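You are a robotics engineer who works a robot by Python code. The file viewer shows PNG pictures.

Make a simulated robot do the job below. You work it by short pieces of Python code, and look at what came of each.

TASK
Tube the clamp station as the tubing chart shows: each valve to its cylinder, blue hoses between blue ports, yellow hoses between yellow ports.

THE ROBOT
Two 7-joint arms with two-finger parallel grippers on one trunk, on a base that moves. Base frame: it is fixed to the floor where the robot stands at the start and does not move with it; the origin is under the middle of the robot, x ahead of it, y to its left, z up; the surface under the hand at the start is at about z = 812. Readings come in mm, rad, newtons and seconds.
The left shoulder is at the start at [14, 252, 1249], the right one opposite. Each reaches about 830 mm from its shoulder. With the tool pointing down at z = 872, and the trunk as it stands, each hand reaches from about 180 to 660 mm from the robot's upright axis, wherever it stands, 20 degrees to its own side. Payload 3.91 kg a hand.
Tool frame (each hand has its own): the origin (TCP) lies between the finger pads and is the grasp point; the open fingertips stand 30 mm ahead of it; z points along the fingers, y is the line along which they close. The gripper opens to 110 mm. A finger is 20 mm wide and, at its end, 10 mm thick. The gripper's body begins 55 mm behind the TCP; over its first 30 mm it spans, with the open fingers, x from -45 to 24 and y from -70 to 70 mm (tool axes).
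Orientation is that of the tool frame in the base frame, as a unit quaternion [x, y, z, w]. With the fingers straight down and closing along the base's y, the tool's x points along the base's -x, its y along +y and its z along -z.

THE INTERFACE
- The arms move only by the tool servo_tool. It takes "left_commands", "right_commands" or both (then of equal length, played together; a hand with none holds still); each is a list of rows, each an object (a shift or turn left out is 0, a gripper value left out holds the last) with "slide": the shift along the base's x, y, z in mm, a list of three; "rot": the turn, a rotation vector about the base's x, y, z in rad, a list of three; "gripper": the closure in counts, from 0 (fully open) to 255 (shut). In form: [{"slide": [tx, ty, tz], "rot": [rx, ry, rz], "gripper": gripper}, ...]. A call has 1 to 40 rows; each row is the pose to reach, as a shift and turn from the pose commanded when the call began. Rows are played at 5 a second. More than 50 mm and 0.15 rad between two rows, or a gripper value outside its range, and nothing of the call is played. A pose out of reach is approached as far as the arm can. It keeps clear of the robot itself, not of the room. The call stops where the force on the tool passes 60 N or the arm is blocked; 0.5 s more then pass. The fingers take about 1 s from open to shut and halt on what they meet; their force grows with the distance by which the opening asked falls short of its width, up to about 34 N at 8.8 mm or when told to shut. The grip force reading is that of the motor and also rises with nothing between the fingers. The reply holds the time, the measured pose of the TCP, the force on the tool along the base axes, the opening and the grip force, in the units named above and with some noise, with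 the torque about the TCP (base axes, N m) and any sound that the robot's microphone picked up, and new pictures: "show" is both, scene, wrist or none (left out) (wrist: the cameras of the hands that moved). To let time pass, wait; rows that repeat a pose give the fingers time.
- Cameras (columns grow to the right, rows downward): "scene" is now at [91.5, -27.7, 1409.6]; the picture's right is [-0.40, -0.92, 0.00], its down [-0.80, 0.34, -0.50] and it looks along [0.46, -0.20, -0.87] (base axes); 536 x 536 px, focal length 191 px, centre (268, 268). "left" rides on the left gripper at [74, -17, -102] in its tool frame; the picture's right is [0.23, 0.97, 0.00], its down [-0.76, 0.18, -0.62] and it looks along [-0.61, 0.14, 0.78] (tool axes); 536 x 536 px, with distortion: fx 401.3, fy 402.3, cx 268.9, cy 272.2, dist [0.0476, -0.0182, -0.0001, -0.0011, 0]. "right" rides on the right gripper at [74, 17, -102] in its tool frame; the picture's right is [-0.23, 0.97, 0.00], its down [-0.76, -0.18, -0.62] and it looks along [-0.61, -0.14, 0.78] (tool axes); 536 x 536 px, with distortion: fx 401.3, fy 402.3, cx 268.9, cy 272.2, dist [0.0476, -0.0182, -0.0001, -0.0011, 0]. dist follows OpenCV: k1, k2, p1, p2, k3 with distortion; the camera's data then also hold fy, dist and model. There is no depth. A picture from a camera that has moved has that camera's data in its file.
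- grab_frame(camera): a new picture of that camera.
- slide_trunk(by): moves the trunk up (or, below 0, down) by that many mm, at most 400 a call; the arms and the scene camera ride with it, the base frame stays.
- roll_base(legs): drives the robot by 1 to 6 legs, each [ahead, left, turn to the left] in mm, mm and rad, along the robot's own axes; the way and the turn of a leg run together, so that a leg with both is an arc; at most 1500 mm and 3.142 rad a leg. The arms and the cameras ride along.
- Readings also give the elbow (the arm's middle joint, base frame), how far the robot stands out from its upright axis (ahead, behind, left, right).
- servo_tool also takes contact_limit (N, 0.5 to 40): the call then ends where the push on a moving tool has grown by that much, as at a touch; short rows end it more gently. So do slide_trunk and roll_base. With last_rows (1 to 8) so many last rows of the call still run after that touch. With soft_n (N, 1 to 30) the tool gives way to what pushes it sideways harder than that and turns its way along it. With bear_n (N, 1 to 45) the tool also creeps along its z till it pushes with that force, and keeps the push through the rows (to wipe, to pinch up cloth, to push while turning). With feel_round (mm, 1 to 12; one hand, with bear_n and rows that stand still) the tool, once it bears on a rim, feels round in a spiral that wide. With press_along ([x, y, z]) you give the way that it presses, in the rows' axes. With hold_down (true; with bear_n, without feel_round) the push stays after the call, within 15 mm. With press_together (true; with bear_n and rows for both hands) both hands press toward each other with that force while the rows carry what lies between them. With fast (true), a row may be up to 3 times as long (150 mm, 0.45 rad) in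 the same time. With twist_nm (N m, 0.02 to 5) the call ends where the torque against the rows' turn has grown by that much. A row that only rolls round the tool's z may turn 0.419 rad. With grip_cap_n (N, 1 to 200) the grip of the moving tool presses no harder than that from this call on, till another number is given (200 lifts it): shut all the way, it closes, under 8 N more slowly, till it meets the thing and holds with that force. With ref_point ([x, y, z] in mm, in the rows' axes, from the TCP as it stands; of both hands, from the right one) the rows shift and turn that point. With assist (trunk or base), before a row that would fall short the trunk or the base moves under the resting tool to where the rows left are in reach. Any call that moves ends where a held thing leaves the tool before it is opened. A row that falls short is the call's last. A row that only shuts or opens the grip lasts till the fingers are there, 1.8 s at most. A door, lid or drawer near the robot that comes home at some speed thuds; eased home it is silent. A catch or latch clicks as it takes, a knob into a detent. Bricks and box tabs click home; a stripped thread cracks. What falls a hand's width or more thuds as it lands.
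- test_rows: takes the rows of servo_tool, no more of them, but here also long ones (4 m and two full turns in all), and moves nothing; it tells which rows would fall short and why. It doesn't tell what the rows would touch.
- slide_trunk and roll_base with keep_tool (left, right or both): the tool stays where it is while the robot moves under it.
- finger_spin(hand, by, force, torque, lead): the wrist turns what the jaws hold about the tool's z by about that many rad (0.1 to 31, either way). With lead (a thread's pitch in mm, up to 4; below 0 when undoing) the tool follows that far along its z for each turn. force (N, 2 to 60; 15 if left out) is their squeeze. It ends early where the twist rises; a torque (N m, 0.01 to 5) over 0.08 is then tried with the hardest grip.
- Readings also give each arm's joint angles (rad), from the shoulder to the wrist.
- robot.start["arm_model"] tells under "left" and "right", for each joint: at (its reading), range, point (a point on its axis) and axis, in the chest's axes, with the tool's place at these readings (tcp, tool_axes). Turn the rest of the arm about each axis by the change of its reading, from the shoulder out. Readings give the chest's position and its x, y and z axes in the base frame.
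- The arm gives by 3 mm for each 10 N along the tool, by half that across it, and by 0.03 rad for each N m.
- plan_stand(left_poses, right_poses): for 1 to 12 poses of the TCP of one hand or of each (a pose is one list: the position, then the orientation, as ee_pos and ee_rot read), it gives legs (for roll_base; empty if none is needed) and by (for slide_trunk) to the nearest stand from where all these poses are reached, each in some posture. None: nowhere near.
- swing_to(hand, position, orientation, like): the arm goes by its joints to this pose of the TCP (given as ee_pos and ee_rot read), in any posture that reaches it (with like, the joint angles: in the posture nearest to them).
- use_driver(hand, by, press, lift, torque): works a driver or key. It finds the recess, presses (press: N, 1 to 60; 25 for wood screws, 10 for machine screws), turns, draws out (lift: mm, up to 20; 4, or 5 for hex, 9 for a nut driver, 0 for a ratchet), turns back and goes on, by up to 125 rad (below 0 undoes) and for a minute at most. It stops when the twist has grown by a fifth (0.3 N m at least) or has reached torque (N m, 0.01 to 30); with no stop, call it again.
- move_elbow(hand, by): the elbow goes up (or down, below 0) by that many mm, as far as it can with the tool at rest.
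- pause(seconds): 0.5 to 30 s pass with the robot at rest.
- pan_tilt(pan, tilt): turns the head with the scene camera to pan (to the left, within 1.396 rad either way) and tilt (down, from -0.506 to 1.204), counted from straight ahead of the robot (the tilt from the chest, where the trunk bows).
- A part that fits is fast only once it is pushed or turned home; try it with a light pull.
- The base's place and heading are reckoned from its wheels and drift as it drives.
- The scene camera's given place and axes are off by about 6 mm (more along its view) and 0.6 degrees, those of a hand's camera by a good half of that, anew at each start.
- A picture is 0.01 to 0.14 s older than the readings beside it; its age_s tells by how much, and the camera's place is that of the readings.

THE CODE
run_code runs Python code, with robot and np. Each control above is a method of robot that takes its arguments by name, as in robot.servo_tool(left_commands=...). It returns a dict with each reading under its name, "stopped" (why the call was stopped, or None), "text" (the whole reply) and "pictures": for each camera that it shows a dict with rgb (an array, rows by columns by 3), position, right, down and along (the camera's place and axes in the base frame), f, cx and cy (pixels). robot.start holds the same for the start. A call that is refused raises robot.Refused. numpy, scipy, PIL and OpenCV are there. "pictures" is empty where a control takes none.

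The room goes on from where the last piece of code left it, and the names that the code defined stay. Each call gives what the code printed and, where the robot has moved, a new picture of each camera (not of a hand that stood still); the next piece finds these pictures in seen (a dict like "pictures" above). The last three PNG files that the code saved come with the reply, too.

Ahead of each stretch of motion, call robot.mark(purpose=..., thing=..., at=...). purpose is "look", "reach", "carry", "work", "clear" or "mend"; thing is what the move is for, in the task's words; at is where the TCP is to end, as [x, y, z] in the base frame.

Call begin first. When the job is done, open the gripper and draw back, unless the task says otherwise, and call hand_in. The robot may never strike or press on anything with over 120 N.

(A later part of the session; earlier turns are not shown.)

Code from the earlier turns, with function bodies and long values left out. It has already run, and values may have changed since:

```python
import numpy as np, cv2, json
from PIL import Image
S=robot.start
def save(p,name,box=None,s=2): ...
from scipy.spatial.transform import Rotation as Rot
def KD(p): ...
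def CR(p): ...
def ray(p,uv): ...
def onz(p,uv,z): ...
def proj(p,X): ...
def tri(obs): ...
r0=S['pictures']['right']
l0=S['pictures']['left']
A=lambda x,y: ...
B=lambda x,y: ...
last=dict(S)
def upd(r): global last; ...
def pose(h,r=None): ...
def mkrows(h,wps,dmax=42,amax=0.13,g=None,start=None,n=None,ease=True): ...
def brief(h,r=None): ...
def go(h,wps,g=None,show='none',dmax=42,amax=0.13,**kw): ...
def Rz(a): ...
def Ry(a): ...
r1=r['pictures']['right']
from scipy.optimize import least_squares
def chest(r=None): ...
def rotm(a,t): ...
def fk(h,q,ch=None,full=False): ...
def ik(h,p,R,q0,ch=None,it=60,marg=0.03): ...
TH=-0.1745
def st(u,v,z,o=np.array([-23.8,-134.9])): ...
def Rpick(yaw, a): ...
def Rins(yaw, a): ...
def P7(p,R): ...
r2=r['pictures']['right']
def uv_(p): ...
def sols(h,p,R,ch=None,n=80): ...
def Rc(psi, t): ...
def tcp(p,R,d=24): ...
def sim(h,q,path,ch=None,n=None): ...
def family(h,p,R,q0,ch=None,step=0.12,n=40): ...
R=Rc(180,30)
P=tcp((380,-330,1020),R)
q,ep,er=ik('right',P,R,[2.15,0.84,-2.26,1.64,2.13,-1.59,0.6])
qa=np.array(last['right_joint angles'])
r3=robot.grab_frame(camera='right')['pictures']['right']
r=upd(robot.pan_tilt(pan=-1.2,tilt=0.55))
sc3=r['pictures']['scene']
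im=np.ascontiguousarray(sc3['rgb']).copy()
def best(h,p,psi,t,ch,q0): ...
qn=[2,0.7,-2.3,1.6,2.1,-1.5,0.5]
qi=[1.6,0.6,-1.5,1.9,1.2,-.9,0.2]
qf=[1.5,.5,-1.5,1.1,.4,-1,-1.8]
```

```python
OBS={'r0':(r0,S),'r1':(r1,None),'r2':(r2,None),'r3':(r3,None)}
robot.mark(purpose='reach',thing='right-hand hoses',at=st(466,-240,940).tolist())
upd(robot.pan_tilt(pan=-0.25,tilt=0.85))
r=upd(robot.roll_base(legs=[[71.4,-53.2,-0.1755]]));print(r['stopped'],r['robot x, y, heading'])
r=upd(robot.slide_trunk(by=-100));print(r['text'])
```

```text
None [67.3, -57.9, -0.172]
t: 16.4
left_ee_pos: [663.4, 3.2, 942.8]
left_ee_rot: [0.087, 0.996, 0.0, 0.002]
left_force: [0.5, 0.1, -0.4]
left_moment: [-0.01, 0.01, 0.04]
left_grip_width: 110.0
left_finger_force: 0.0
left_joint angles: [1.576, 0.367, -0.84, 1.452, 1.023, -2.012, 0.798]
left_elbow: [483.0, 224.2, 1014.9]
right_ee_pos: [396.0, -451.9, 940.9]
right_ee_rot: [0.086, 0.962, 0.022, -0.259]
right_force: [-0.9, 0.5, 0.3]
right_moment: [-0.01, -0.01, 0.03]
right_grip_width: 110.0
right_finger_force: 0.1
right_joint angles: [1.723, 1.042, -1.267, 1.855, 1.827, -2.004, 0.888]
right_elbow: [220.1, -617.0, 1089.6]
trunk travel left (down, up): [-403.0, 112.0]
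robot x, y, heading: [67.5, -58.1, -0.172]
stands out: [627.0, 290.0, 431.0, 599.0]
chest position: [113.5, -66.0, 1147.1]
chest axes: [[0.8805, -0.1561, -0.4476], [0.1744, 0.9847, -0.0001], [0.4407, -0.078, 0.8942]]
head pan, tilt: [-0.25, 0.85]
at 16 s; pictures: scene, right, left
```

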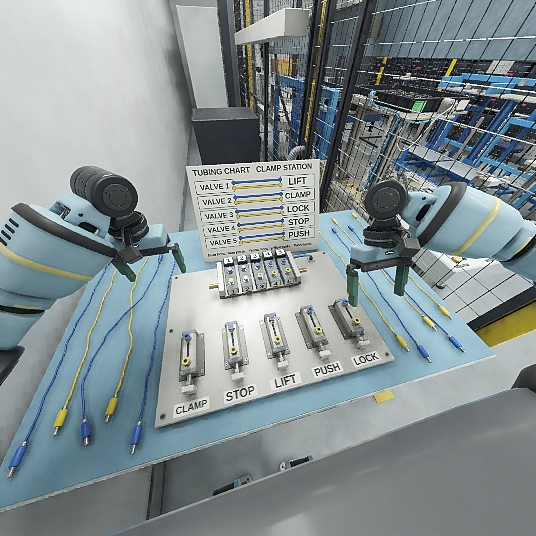

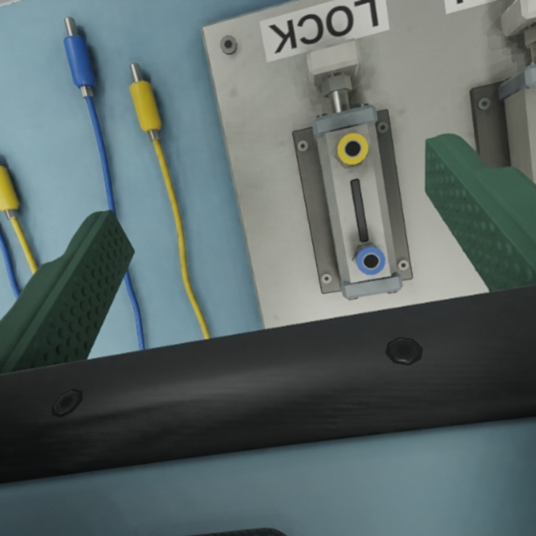

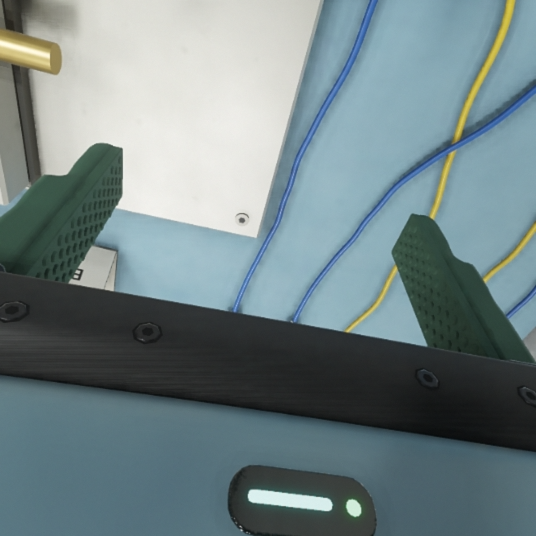

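```python
r4=seen['right'];l4=seen['left'];sc4=seen['scene']
print(sc4['position'])
from scipy import ndimage as ndi
def colscore(im,c):
    im=im.astype(np.float32)
    return (im[...,0]+im[...,1])/2-im[...,2] if c=='Y' else im[...,2]-im[...,0]
def findport(p,uv,c,rad=16,U=6,dbg=False):
    x0,y0=int(round(uv[0]))-rad,int(round(uv[1]))-rad
    if x0<0 or y0<0 or x0+2*rad+1>536 or y0+2*rad+1>536: return None
    pa=cv2.resize(np.ascontiguousarray(p['rgb'][y0:y0+2*rad+1,x0:x0+2*rad+1]),None,fx=U,fy=U,interpolation=cv2.INTER_CUBIC)
    s=cv2.GaussianBlur(colscore(pa,c),(0,0),U*.3); th=0.62*np.percentile(s,96)
    m=s>th; f=ndi.binary_fill_holes(m)&~m
    lab,n=ndi.label(f)
    if n==0: return None
    sz=ndi.sum(f,lab,range(1,n+1));k=np.argmax(sz)+1
    if sz.max()<4*U*U: return None
    cy,cx=ndi.center_of_mass(lab==k)
    return np.array([x0+(cx+.5)/U-.5,y0+(cy+.5)/U-.5])
def findspot(p,uv,rad=3,U=6):
    x0,y0=int(round(uv[0]))-8,int(round(uv[1]))-8
    if x0<0 or y0<0 or x0+17>536 or y0+17>536: return None
    g=cv2.resize(p['rgb'][y0:y0+17,x0:x0+17].astype(np.float32).mean(2),None,fx=U,fy=U,interpolation=cv2.INTER_CUBIC)
    d=cv2.GaussianBlur(g,(0,0),U*.9)-cv2.GaussianBlur(g,(0,0),U*2.)
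    yy,xx=np.mgrid[:17*U,:17*U];X=x0+(xx+.5)/U-.5;Y=y0+(yy+.5)/U-.5
    d[(X-uv[0])**2+(Y-uv[1])**2>rad**2]=1e9
    i=np.argmin(d);return np.array([X.flat[i],Y.flat[i]])
man={'r0':{'STOPY':(624,336),'STOPB':(623,441),'LIFTY':(398,347),'LIFTB':(416,452),'PUSHY':(173,357),'CLAMPB':(834,431),'V5Y':(308,659),'V4Y':(379,656),'V3Y':(450,653),'V2Y':(521,651),
   'sLIFTfr':(388,430),'sPUSHfl':(289,435),'sLOCKfl':(102,442),'sLOCKnl':(34,296),'sPUSHnl':(245,288),'sLIFTnr':(358,283)},
 'r1':{'LOCKY':(288,115),'LOCKB':(338,270),'PUSHY':(560,41),'PUSHB':(590,210),'LIFTB':(869,142),'V5Y':(685,535),'V4Y':(785,516),'V3Y':(886,497),'V5B':(699,617),'V4B':(793,601),'V3B':(891,585),
   'sLIFTfr':(777,195),'sPUSHfl':(648,226),'sLOCKfl':(424,278),'sLOCKnl':(369,71),'sPUSHfr':(543,251),'sPUSHnr':(498,36),'sPm':(290,387)},
 'r2':{'sPn':(709,481),'sLOCKnl':(892,581),'sLOCKnr':(794,596)},
 'r3':{'LOCKY':(382,438),'LOCKB':(390,577),'PUSHY':(648,432),'PUSHB':(649,578),'LIFTB':(931,577),'sPn':(282,254),'sPm':(314,657),'sLOCKnl':(465,403),'sLOCKfl':(473,586),'sPUSHnr':(591,400),'sPUSHnl':(703,397),'sPUSHfr':(595,586),'sPUSHfl':(701,586),'sLIFTnr':(839,392),'sLIFTfr':(833,586)},
 'r4':{'LOCKY':(705,298),'LOCKB':(741,522),'sPn':(457,90),'sLOCKnr':(606,293),'sLOCKnl':(765,256),'sLOCKfl':(808,530),'sLOCKfr':(653,557),'sPUSHnr':(969,208)}}
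PIC=dict(r0=r0,r1=r1,r2=r2,r3=r3,r4=r4)
obs=[];tiles=[]
for k,d in man.items():
    for n,q in d.items():
        u=findspot(PIC[k],B(*q)) if n[0]=='s' else findport(PIC[k],B(*q),n[-1],rad=18 if k=='r4' else 12)
        if u is None: print('miss',k,n);continue
        obs.append((k,n,u))
        M=np.array([[4,0,48-4*u[0]],[0,4,48-4*u[1]]]);t=cv2.warpAffine(np.ascontiguousarray(PIC[k]['rgb']),M,(96,96),flags=cv2.INTER_CUBIC);cv2.circle(t,(48,48),1,(255,0,0),-1);tiles.append(t)
def sheet(tiles,name,nc=10):
    tiles=tiles+[np.zeros_like(tiles[0])]*(-len(tiles)%nc)
    Image.fromarray(np.vstack([np.hstack(tiles[i:i+nc]) for i in range(0,len(tiles),nc)])).save(name)
sheet(tiles,'a.png')
save(sc4,'b.png',(0,200,536,536),2.5)
```

```text
[ 254.3 -112.2 1305.4]
miss r0 V5Y
miss r0 V2Y
miss r1 V5B
miss r1 V4B
miss r1 V3B
miss r3 LIFTB
at 16 s; pictures: a.png, b.png
```

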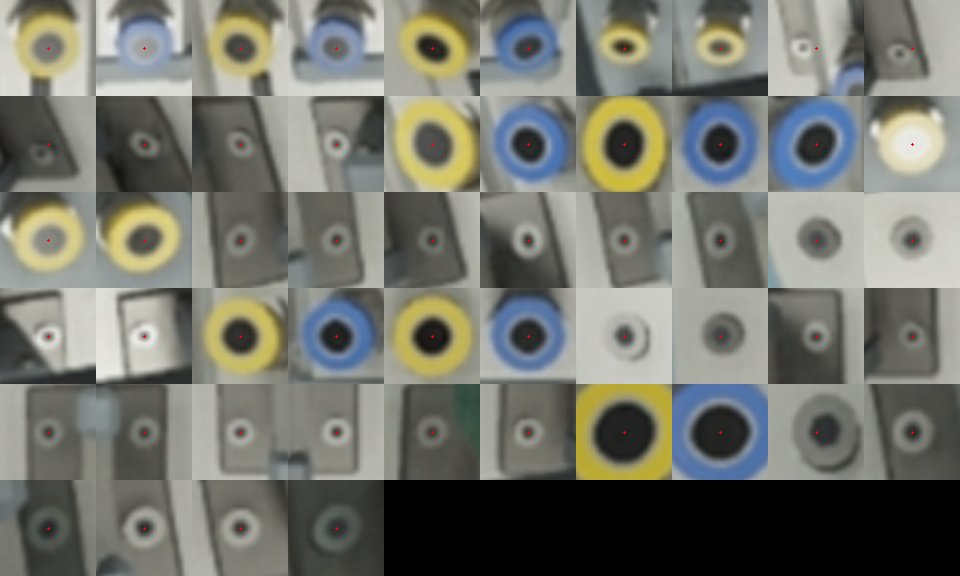

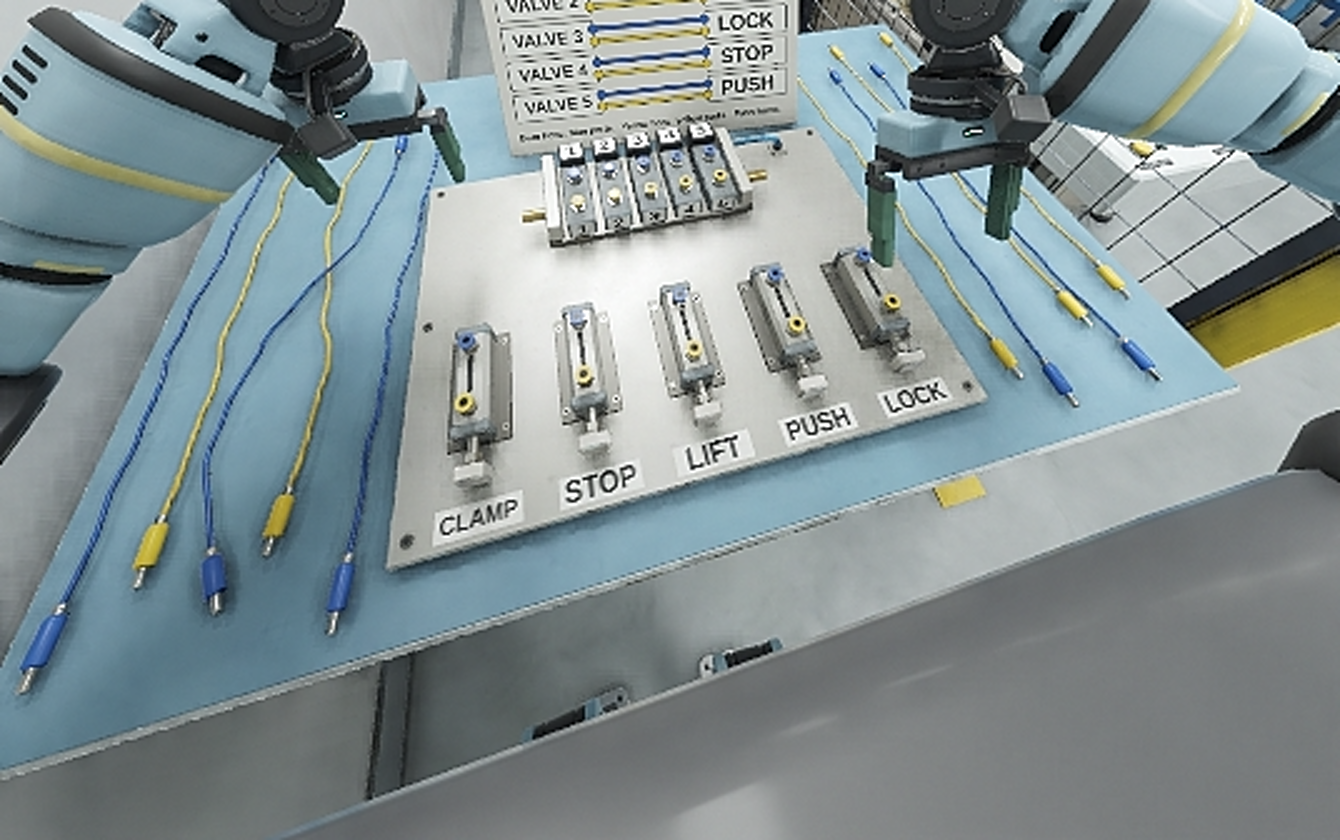

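```python
obs=[o for o in obs if not(o[0]=='r0' and o[1] in('sLIFTfr','sPUSHfl','sLOCKfl'))]
np.set_printoptions(precision=4,suppress=True,linewidth=170)
for i in range(4):
    g=robot.grab_frame(camera='right');p=g['pictures']['right'];print(p['position'],p['along'],p['right'],g.get('right_ee_pos'),g.get('t'))
print(g.keys())
np.set_printoptions(precision=2)
CAL={'right':np.zeros(6),'left':np.zeros(6),'scene':np.zeros(6)}
def fix(p,cam,c=None,extra=None):
    c=CAL[cam] if c is None else c
    if extra is not None: c=c+extra
    R=CR(p);q=dict(p);q['position']=np.array(p['position'])+R@c[3:]
    R=R@Rot.from_rotvec(c[:3]).as_matrix();q['right'],q['down'],q['along']=R.T;return q
STAND={'r0':0,'r1':0,'r2':0,'r3':0}
def camof(k): return {'r':'right','l':'left','s':'scene'}[k[0]]
LM={}
def ba(cur=1,nst=3,verbose=True):
    names=sorted({o[1] for o in obs});ks=sorted({o[0] for o in obs})
    for n in names:
        if n not in LM:
            o=[o for o in obs if o[1]==n][0];LM[n]=onz(PIC[o[0]],o[2],819 if n[0]=='s' else 865)
    byk={k:([names.index(o[1]) for o in obs if o[0]==k],np.array([o[2] for o in obs if o[0]==k])) for k in ks}
    cams=['right','left','scene'];nl=len(names)
    grp=[[i for i,n in enumerate(names) if f(n)] for f in (lambda n:n[0]=='V',lambda n:n[0] not in 'Vs',lambda n:n[0]=='s' and n[1:3] not in('Pn','Pm','Pf') ,lambda n:n[:3] in('sPn','sPm','sPf'))]
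    sc=np.array([.004]*3+[3.]*3)
    def un(x): return x[:18].reshape(3,6)*sc,x[18:18+3*nst].reshape(nst,3),x[18+3*nst:18+3*nst+3*nl].reshape(-1,3),x[18+3*nst+3*nl:].reshape(-1,6)
    def res(x,det=False):
        C,Bs,L,E=un(x);out=[];dd={}
        for j,k in enumerate(ks):
            idx,uv=byk[k];X=L[idx];s=STAND.get(k,1)
            if s!=cur:
                b=Bs[s];X=(X-[450,-200,0])@Rz(b[2]*1e-3).as_matrix().T+[450+b[0],-200+b[1],0]
            e=np.atleast_2d(proj(fix(PIC[k],camof(k),C[cams.index(camof(k))],E[j]*np.array([.0006]*3+[.25]*3)),X))-uv
            dd[k]=e;out.append(e.ravel()/.25)
        out+=[x[:18]/np.r_[np.ones(12),2*np.ones(6)],Bs.ravel()/8,E.ravel()]
        for g in grp:
            if g: out.append((L[g,2]-L[g,2].mean())/.1)
        return dd if det else np.concatenate(out)
    x0=np.r_[np.concatenate([CAL[c]/sc for c in cams]),np.zeros(3*nst),np.concatenate([LM[n] for n in names]),np.zeros(6*len(ks))]
    f=least_squares(res,x0,loss='soft_l1',max_nfev=40)
    C,Bs,L,E=un(f.x);cov=np.linalg.pinv(f.jac.T@f.jac);sd=np.sqrt(np.diag(cov))
    for i,c in enumerate(cams): CAL[c]=C[i]
    for i,n in enumerate(names): LM[n]=L[i]
    if verbose:
        for i,c in enumerate(cams): print(c,C[i]*[1e3,1e3,1e3,1,1,1],'sd',sd[6*i:6*i+6]*sc*[1e3,1e3,1e3,1,1,1])
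        print('base',Bs.tolist())
        dd=res(f.x,True)
        for j,k in enumerate(ks): print(k,len(dd[k]),'rms %.2f max %.2f'%(np.sqrt((dd[k]**2).mean()),abs(dd[k]).max()),E[j])
        for i,n in enumerate(names):
            if n[0]!='s' or n[:3] in('sPn',): print(n,uv_(L[i]),sd[18+3*nst+3*i:][:3])
    return Bs
ba();
```

```text
[ 388.1 -431.7 1066.5] [ 0.1055 -0.1665 -0.9804] [ 0.364   0.9239 -0.1177] None None
[ 388.1 -431.7 1066.5] [ 0.1055 -0.1665 -0.9804] [ 0.364   0.9239 -0.1177] None None
[ 388.1 -431.7 1066.5] [ 0.1055 -0.1665 -0.9804] [ 0.364   0.9239 -0.1177] None None
[ 388.1 -431.7 1066.5] [ 0.1055 -0.1665 -0.9804] [ 0.364   0.9239 -0.1177] None None
dict_keys(['stopped', 'text', 'taken', 'pictures'])
right [-0.14 -0.61  4.38  2.41  5.27 -0.2 ] sd [2.46 1.99 1.52 2.25 1.51 1.24]
left [-0. -0.  0. -0.  0. -0.] sd [4. 4. 4. 3. 3. 3.]
scene [-0. -0. -0. -0. -0.  0.] sd [8. 8. 8. 6. 6. 6.]
base [[-1.5141128104717134, 0.3878178805639116, 0.5068089918360149], [2.1576866778533773e-14, 3.224243396274791e-14, -3.978021351203775e-14], [5.860432465943275e-14, -1.7749517124449212e-14, 5.059618900206346e-14]]
r0 11 rms 0.06 max 0.16 [ 0.18 -0.31  0.16 -0.24 -0.11 -0.01]
r1 15 rms 0.06 max 0.16 [-0.03  0.29  0.08  0.47  0.3  -0.71]
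r2 3 rms 0.21 max 0.38 [-0.08  0.48 -0.07  0.3   0.06 -0.26]
r3 14 rms 0.07 max 0.24 [ 0.06 -0.63 -0.07 -0.57 -0.06  0.27]
r4 8 rms 0.33 max 1.28 [-0.13  0.1   0.02  0.07 -0.1   0.7 ]
CLAMPB [496.07 202.97 866.84] [1.92 2.51 1.21]
LIFTB [494.76   2.19 866.83] [1.54 2.45 1.2 ]
LIFTY [440.56   2.58 866.84] [1.54 2.41 1.21]
LOCKB [ 493.62 -198.68  866.84] [1.4  2.39 1.2 ]
LOCKY [ 439.44 -198.3   866.86] [1.41 2.35 1.2 ]
PUSHB [494.26 -98.2  866.84] [1.45 2.43 1.21]
PUSHY [440.   -97.86 866.84] [1.43 2.38 1.2 ]
STOPB [495.43 102.35 866.84] [1.74 2.49 1.21]
STOPY [441.21 102.94 866.84] [1.67 2.44 1.21]
V3Y [631.19   1.3  871.  ] [1.7  2.59 1.51]
V4Y [630.99 -40.93 871.  ] [1.65 2.58 1.51]
V5Y [630.84 -82.82 871.  ] [1.58 2.58 1.52]
sPn [ 360.71 -253.53  816.39] [1.45 2.33 1.19]
at 16 s; pictures: none, as the robot has not moved
```

```python
MR={'right':np.array([[-0.23,0.97,0],[-0.76,-0.18,-0.62],[-0.61,-0.14,0.78]]).T,'left':np.array([[0.23,0.97,0],[-0.76,0.18,-0.62],[-0.61,0.14,0.78]]).T}
# mounting from readings
def mount(h,pairs):
    ts=[];Rs=[]
    for p,pos,q in pairs:
        R=Rot.from_quat(q);ts.append(R.inv().apply(p['position']-np.array(pos)));Rs.append(R.inv()*Rot.from_matrix(CR(p)))
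    return np.array(ts),Rot.concatenate(Rs)
ts,Rs=mount('right',[(r0,S['right_ee_pos'],S['right_ee_rot']),(r1,[470.2,-340.0,1075.8],[0.085,0.989,0.012,-0.125]),(r2,[188.3,-478.0,1070.2],[0.085,0.986,0.011,-0.145]),(r4,last['right_ee_pos'],last['right_ee_rot'])])
np.set_printoptions(precision=4);print(ts,Rs.mean().as_matrix().T,[(x*Rs.mean().inv()).magnitude() for x in Rs])
tl,Rl=mount('left',[(l0,S['left_ee_pos'],S['left_ee_rot']),(l4,last['left_ee_pos'],last['left_ee_rot'])]);print(tl,Rl.mean().as_matrix().T)
np.set_printoptions(precision=2)
save(r3,'a.png',(60,195,160,295),9);save(r4,'b.png',(410,120,510,220),9);save(r4,'c.png',(40,5,180,155),7)
```

```text
[[  72.3631   18.5448 -101.9   ]
 [  74.4237   17.4832 -100.1801]
 [  73.5639   17.307  -100.2271]
 [  72.8729   18.2064 -102.9751]] [[-0.2282  0.9736  0.0011]
 [-0.7611 -0.1777 -0.6238]
 [-0.6071 -0.1431  0.7816]] [0.0023115116911682602, 0.002446714024788255, 0.0024024928675439117, 0.0018863950746237437]
[[  75.2     -17.2954 -102.3348]
 [  74.6348  -15.5103 -102.1037]] [[ 0.226   0.9741  0.0008]
 [-0.7618  0.1772 -0.6231]
 [-0.6072  0.1402  0.7821]]
at 16 s; pictures: a.png, b.png, c.png
```

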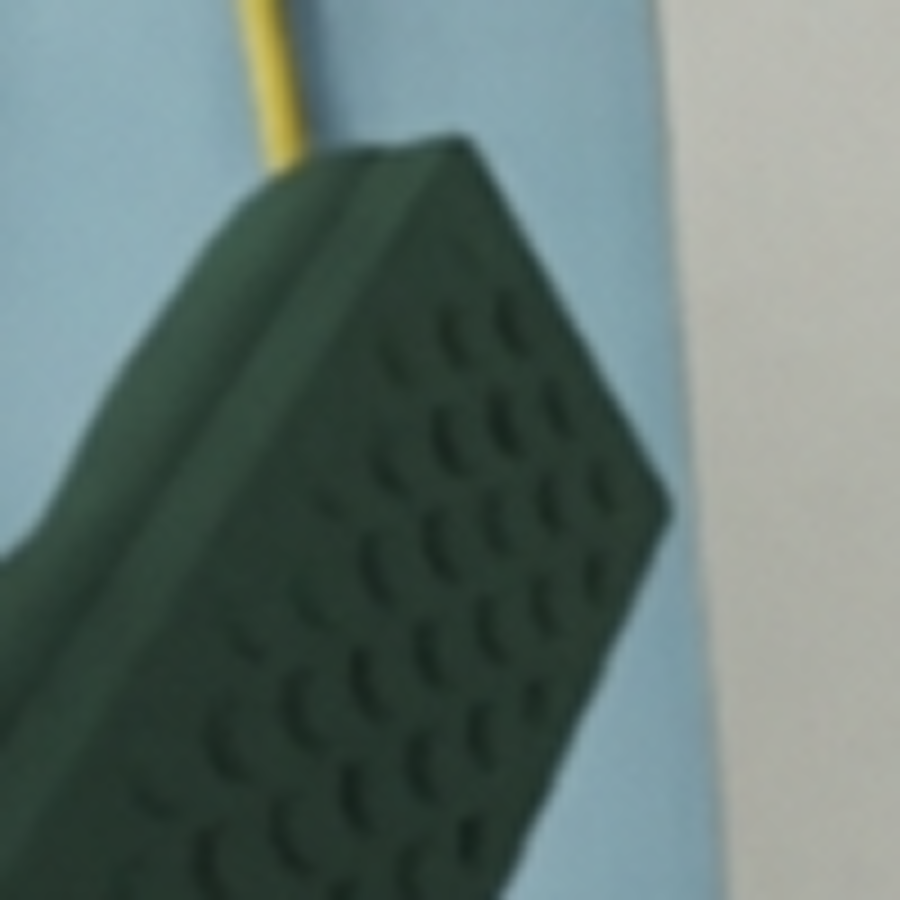

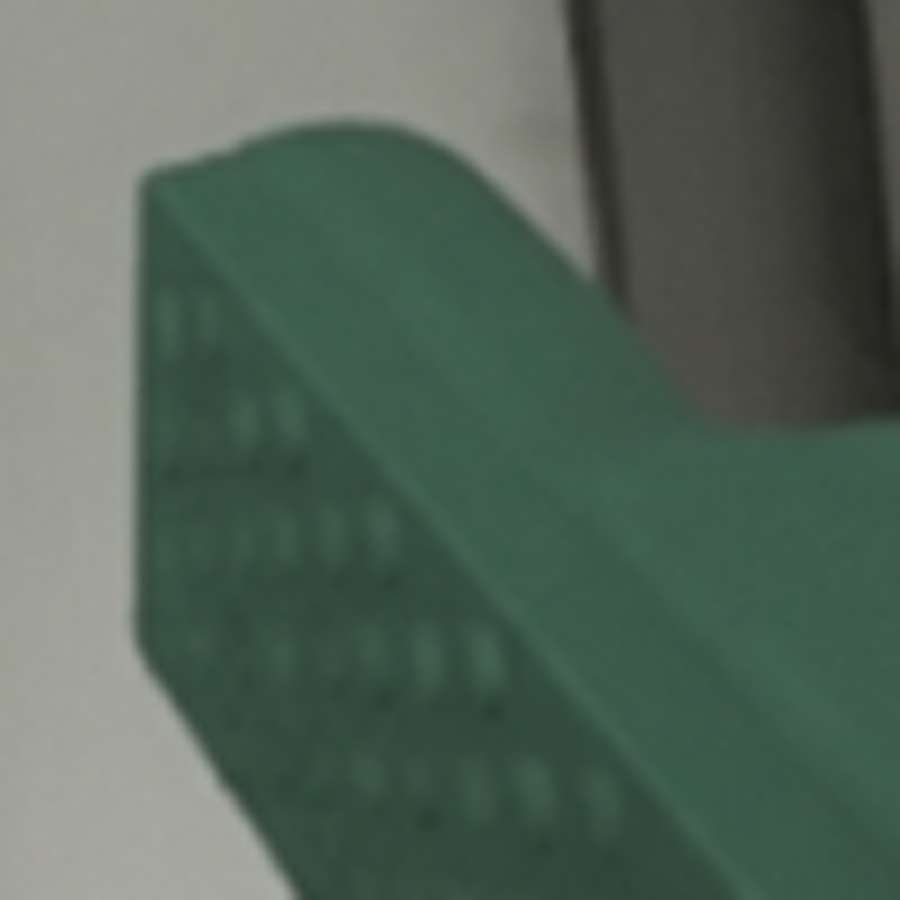

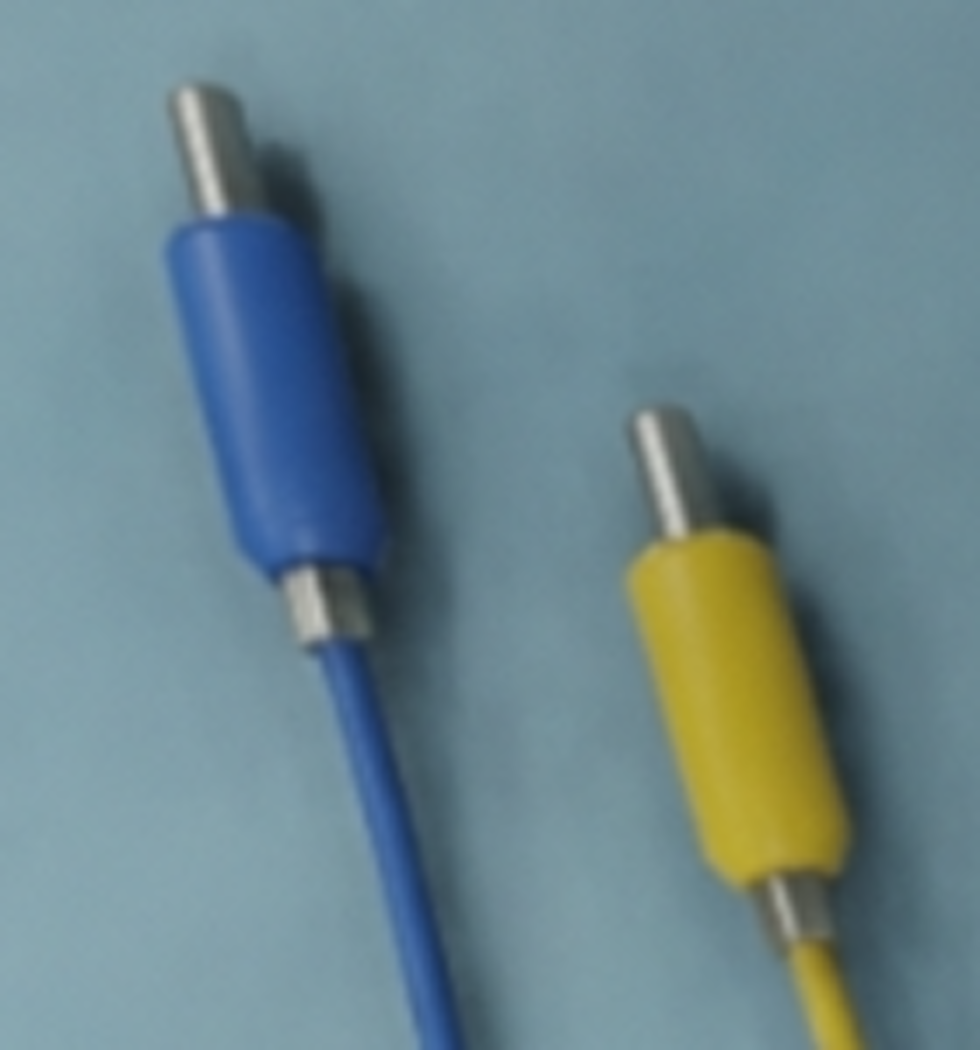

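```python
def orth(M): u,s,vt=np.linalg.svd(M);return u@vt
MR={};MT={}
for h,sg in(('right',1),('left',-1)):
    al=np.array([-0.6072,-0.1413*sg,0.7818]);al/=np.linalg.norm(al);ri=np.cross([0,0,-1],al);ri*=np.sign(ri[1])/np.linalg.norm(ri)
    MR[h]=np.stack([ri,np.cross(al,ri),al],1);MT[h]=np.array([74,17.1*sg,-102.])
print(MR['right'].T.round(4).tolist())
def toolcam(h,p0):
    q=dict(p0);q['position']=MT[h];q['right'],q['down'],q['along']=MR[h].T;return q
def tcp_of(p,h):
    R=CR(p)@MR[h].T;return np.array(p['position'])-R@MT[h],Rot.from_matrix(R)
Z=lambda x0,y0,s:(lambda x,y:np.array([x0+(x+.5)/s-.5,y0+(y+.5)/s-.5]))
FC={'right':[((10,-55,30),Z(60,195,9)(467,131)),((-10,-55,30),Z(60,195,9)(673,507)),((10,55,30),Z(410,120,9)(139,172)),((-10,55,30),Z(410,120,9)(134,640))]}
tc=toolcam('right',r0)
for X,uv in FC['right']:
    for c in (np.zeros(6),CAL['right']):
        o,d=ray(fix(tc,'right',c),uv);print(X,uv,proj(fix(tc,'right',c),X),o+d*(30-o[2])/d[2])
save(l0,'a.png',(50,125,150,225),9);save(l0,'b.png',(370,195,470,295),9)
```

```text
[[-0.2267, 0.974, 0.0], [-0.7615, -0.1772, -0.6235], [-0.6072, -0.1413, 0.7819]]
(10, -55, 30) [111.44 209.11] [120.85 216.85] [ 13.81 -56.87  30.  ]
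(10, -55, 30) [111.44 209.11] [114.47 203.47] [  8.05 -57.23  30.  ]
(-10, -55, 30) [134.33 250.89] [143.27 258.53] [ -5.66 -56.87  30.  ]
(-10, -55, 30) [134.33 250.89] [137.58 246.1 ] [-11.91 -57.31  30.  ]
(10, 55, 30) [425.   138.67] [421.11 152.58] [14.55 56.19 30.  ]
(10, 55, 30) [425.   138.67] [413.51 136.33] [ 8.26 58.75 30.  ]
(-10, 55, 30) [424.44 190.67] [420.69 204.04] [-4.76 56.27 30.  ]
(-10, 55, 30) [424.44 190.67] [413.88 189.08] [-11.58  58.76  30.  ]
at 16 s; pictures: a.png, b.png
```

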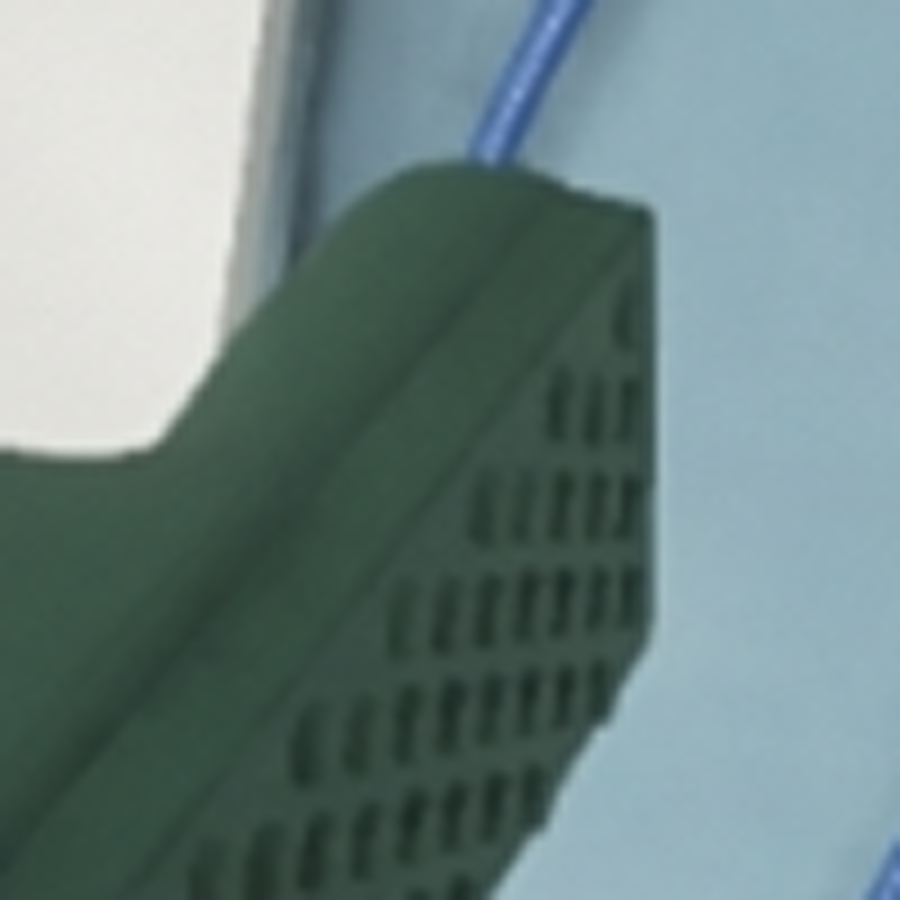

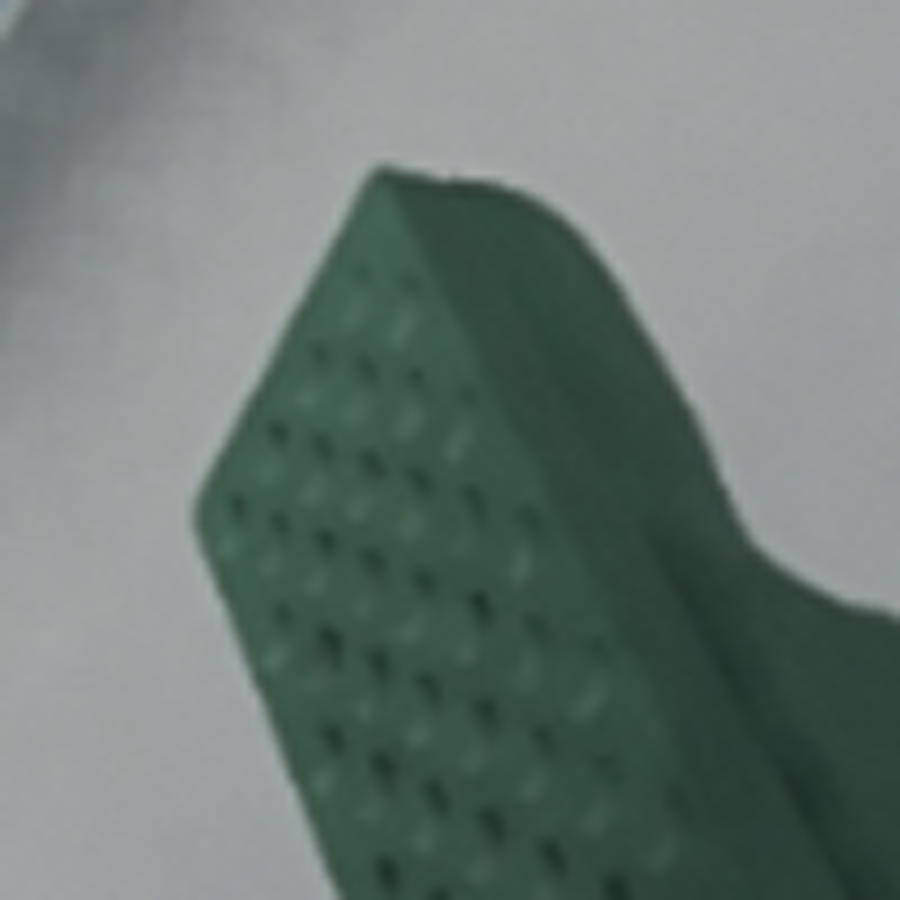

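```python
FC['left']=[((10,-55,30),Z(50,125,9)(655,206)),((-10,-55,30),Z(50,125,9)(654,640)),((10,55,30),Z(370,195,9)(381,161)),((-10,55,30),Z(370,195,9)(192,516))]
import inspect
FING=np.array([10,55.,30])
def ba(cur=1,nst=3,verbose=True):
    names=sorted({o[1] for o in obs});ks=sorted({o[0] for o in obs})
    for n in names:
        if n not in LM:
            o=[o for o in obs if o[1]==n][0];LM[n]=onz(fix(PIC[o[0]],camof(o[0])),o[2],819 if n[0]=='s' else 867)
    byk={k:([names.index(o[1]) for o in obs if o[0]==k],np.array([o[2] for o in obs if o[0]==k])) for k in ks}
    cams=['right','left','scene'];nl=len(names)
    grp=[[i for i,n in enumerate(names) if f(n)] for f in (lambda n:n[0]=='V',lambda n:n[0] not in 'Vs',lambda n:n[0]=='s' and n[1:3] not in('Pn','Pm','Pf') ,lambda n:n[:3] in('sPn','sPm','sPf'))]
    sc=np.array([.004]*3+[3.]*3);tcs={h:toolcam(h,r0) for h in MR}
    def un(x): return x[:18].reshape(3,6)*sc,x[18:18+3*nst].reshape(nst,3),x[18+3*nst:18+3*nst+3*nl].reshape(-1,3),x[18+3*nst+3*nl:-3].reshape(-1,6)
    def res(x,det=False):
        C,Bs,L,E=un(x);out=[];dd={}
        for j,k in enumerate(ks):
            idx,uv=byk[k];X=L[idx];s=STAND.get(k,1)
            if s!=cur:
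                b=Bs[s];X=(X-[450,-200,0])@Rz(b[2]*1e-3).as_matrix().T+[450+b[0],-200+b[1],0]
            e=np.atleast_2d(proj(fix(PIC[k],camof(k),C[cams.index(camof(k))],E[j]*np.array([.0003]*3+[.12]*3)),X))-uv
            dd[k]=e;out.append(e.ravel()/(.4 if k[0]=='s' else .2))
        for i,h in enumerate(cams[:2]):
            e=proj(fix(tcs[h],h,C[i]),np.sign([f[0] for f in FC[h]])*x[-3:])-np.array([f[1] for f in FC[h]]);out.append(e.ravel()/.6);dd[h]=e
        out+=[x[:18]/np.r_[np.ones(12),2*np.ones(6)],Bs.ravel()/8,E.ravel(),(x[-3:]-[10,55,30])/[.3,1.5,1]]
        for g in grp:
            if g: out.append((L[g,2]-L[g,2].mean())/.1)
        return dd if det else np.concatenate(out)
    x0=np.r_[np.concatenate([CAL[c]/sc for c in cams]),np.zeros(3*nst),np.concatenate([LM[n] for n in names]),np.zeros(6*len(ks)),FING]
    f=least_squares(res,x0,loss='soft_l1',max_nfev=40)
    C,Bs,L,E=un(f.x);cov=np.linalg.pinv(f.jac.T@f.jac);sd=np.sqrt(np.diag(cov));FING[:]=f.x[-3:]
    for i,c in enumerate(cams): CAL[c]=C[i]
    for i,n in enumerate(names): LM[n]=L[i]
    if verbose:
        for i,c in enumerate(cams): print(c,C[i]*[1e3,1e3,1e3,1,1,1],'sd',sd[6*i:6*i+6]*sc*[1e3,1e3,1e3,1,1,1])
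        print('base',Bs.round(2).tolist(),'finger',FING)
        dd=res(f.x,True)
        print('; '.join('%s %d %.2f/%.2f'%(k,len(e),np.sqrt((e**2).mean()),abs(e).max()) for k,e in dd.items()))
        for i,n in enumerate(names):
            if n[0]!='s' or n[:3] in('sPn',): print(n,uv_(L[i]),sd[18+3*nst+3*i:][:3])
    return Bs
ba()
def cs2(im,c):
    im=im.astype(np.float32)
    return (im[...,0]+im[...,1])/2-im[...,2] if c=='Y' else im[...,2]-im[...,1]
def outline(p,uv,c,rad=60,U=4,minw=0):
    x0,y0=max(0,int(uv[0])-rad),max(0,int(uv[1])-rad);x1,y1=min(536,int(uv[0])+rad),min(536,int(uv[1])+rad)
    pa=cv2.resize(np.ascontiguousarray(p['rgb'][y0:y1,x0:x1]),None,fx=U,fy=U,interpolation=cv2.INTER_CUBIC)
    s=cv2.GaussianBlur(cs2(pa,c),(0,0),U*.5);cx,cy=int((uv[0]-x0)*U),int((uv[1]-y0)*U)
    top=np.percentile(s[max(0,cy-5*U):cy+5*U,max(0,cx-5*U):cx+5*U],70)
    m=ndi.binary_fill_holes(s>(0.42*top if c=='Y' else 0.5*(top+12)*.9)).astype(np.uint8)
    if minw: m=cv2.morphologyEx(m,cv2.MORPH_OPEN,cv2.getStructuringElement(cv2.MORPH_ELLIPSE,(int(minw*U)|1,)*2))
    lab,n=ndi.label(m);k=lab[cy,cx]
    if k==0:
        ii=ndi.distance_transform_edt(lab==0,return_indices=True)[1];k=lab[ii[0][cy,cx],ii[1][cy,cx]]
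    C=max(cv2.findContours((lab==k).astype(np.uint8),cv2.RETR_EXTERNAL,cv2.CHAIN_APPROX_NONE)[0],key=len)[::3,0]
    f=pa.astype(np.float32);gr=(f[...,1]-f[...,0]>14)&(f[...,1]-f[...,2]>3)&(f[...,1]<150)
    gr=ndi.binary_dilation(ndi.binary_opening(gr,iterations=2*U//2+1),iterations=3*U)
    ok=~gr[C[:,1],C[:,0]]&(C[:,0]>1)&(C[:,1]>1)&(C[:,0]<m.shape[1]-2)&(C[:,1]<m.shape[0]-2)
    return (C[ok]+.5)/U-.5+[x0,y0]
PL=dict(r=6.3,L=28.,stem=12.)
def rings(c,d,prof,n=36):
    a=np.cross(d,[.3,.5,.81]);a/=np.linalg.norm(a);b=np.cross(d,a);t=np.linspace(0,2*np.pi,n,endpoint=False)
    return np.vstack([c+s*d+r*(np.outer(np.cos(t),a)+np.outer(np.sin(t),b)) for s,r in prof])
def hull(p,X): return cv2.convexHull(proj(p,X).astype(np.float32))[:,0].astype(float)
def sleeve(c,d,r=None,L=None):
    r=r or PL['r'];L=L or PL['L'];return rings(c,d,[(L/2,r-1),(L/2-1,r),(-L/2+2.3,r),(-L/2,r-2)])
def sdist(H,P):
    E=np.roll(H,-1,0)-H;l=np.linalg.norm(E,axis=1);k=l>1e-3;N=np.stack([E[k,1],-E[k,0]],1)/l[k,None];H=H[k]
    N*=np.sign(((H-H.mean(0))*N).sum(1))[:,None]
    return (P@N.T-(H*N).sum(1)).max(1)
def dvec(yaw,pit=0): return np.array([np.cos(yaw)*np.cos(pit),np.sin(yaw)*np.cos(pit),np.sin(pit)])
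def drawplug(p,c,d,P=None,rad=60,s=5):
    uv=proj(p,c);x0,y0=int(uv[0])-rad,int(uv[1])-rad
    im=cv2.warpAffine(np.ascontiguousarray(p['rgb']),np.array([[s,0,(.5-x0)*s-.5],[0,s,(.5-y0)*s-.5]]),(2*rad*s,)*2,flags=cv2.INTER_CUBIC)
    T=lambda q:np.round(((q-[x0,y0]+.5)*s-.5)*8).astype(np.int32)
    for X in (sleeve(c,d),rings(c,d,[(PL['L']/2,3),(PL['L']/2+PL['stem'],3)])): cv2.polylines(im,[T(hull(p,X))],True,(255,0,0),1,cv2.LINE_AA,3)
    if P is not None:
        for q in T(P)[::3]//8: cv2.circle(im,(int(q[0]),int(q[1])),1,(255,0,255),-1)
    return im
tiles=[]
for c,views in [('Y',[(r4,(146,106),1),(r3,(82,155),0),(r2,(297,269),0)]),('B',[(r4,(80,62),1),(r3,(40,115),0),(r2,(256,243),0)])]:
    V=[(fix(p,'right'),outline(p,uv,c,45),s) for p,uv,s in views]
    X0=onz(V[0][0],views[0][1],816)
    def res(x): return np.concatenate([sdist(hull(p,sleeve(x[:3]+(0 if s else 1)*np.array([-1.5,.3,0]),dvec(x[3]),x[4],x[5])),P) for p,P,s in V])
    f=least_squares(res,np.r_[X0,np.pi+TH,6.3,28],loss='soft_l1',f_scale=.3,diff_step=None,x_scale=[1,1,1,.05,.3,1],jac='3-point',method='trf') if 0 else least_squares(lambda y:res(np.r_[X0,np.pi+TH,6.3,28]+(y-1)*[10,10,10,1,10,10]),np.ones(6),loss='soft_l1',f_scale=.3,diff_step=3e-3)
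    x=np.r_[X0,np.pi+TH,6.3,28]+(f.x-1)*[10,10,10,1,10,10];print(c,uv_(x[:3]),x[3:],np.median(abs(f.fun)))
    tiles.append(drawplug(V[0][0],x[:3],dvec(x[3]),V[0][1]))
sheet(tiles,'a.png',2)
```

```text
right [ 0.98 -2.16  5.05  1.48  4.29  0.43] sd [1.91 1.38 0.74 0.26 0.61 0.67]
left [  0.05   0.77  -6.83  -0.12   4.63 -11.51] sd [3.95 3.92 2.48 0.74 0.84 0.86]
scene [ 0.  0.  0. -0.  0. -0.] sd [8. 8. 8. 6. 6. 6.]
base [[-1.6, 0.1, 0.79], [0.0, -0.0, -0.0], [0.0, 0.0, 0.0]] finger [ 9.9  57.16 29.28]
r0 11 0.06/0.14; r1 15 0.07/0.21; r2 3 0.27/0.54; r3 14 0.08/0.23; r4 8 0.37/1.47; right 4 0.24/0.46; left 4 0.25/0.51
CLAMPB [495.22 201.67 865.88] [0.96 0.52 0.71]
LIFTB [493.71   1.12 865.86] [0.65 0.4  0.7 ]
LIFTY [439.53   1.61 865.88] [0.68 0.39 0.71]
LOCKB [ 492.35 -199.74  865.88] [0.52 0.3  0.7 ]
LOCKY [ 438.09 -199.29  865.9 ] [0.53 0.29 0.7 ]
PUSHB [493.08 -99.2  865.88] [0.57 0.36 0.71]
PUSHY [438.81 -98.78 865.88] [0.56 0.33 0.7 ]
STOPB [494.45 101.2  865.88] [0.82 0.45 0.71]
STOPY [440.33 101.89 865.88] [0.8  0.42 0.71]
V3Y [630.1    0.03 869.79] [0.75 0.55 1.  ]
V4Y [629.85 -42.18 869.79] [0.71 0.53 1.  ]
V5Y [629.67 -84.05 869.79] [0.67 0.52 1.01]
sPn [ 359.19 -254.48  815.75] [0.6  0.4  0.69]
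Y [ 379.   -314.34  809.34] [ 3.01  5.99 27.25] 0.19745314936341174
B [ 344.52 -349.23  809.66] [ 2.94  6.07 26.72] 0.23110431234641737
at 16 s; pictures: a.png
```

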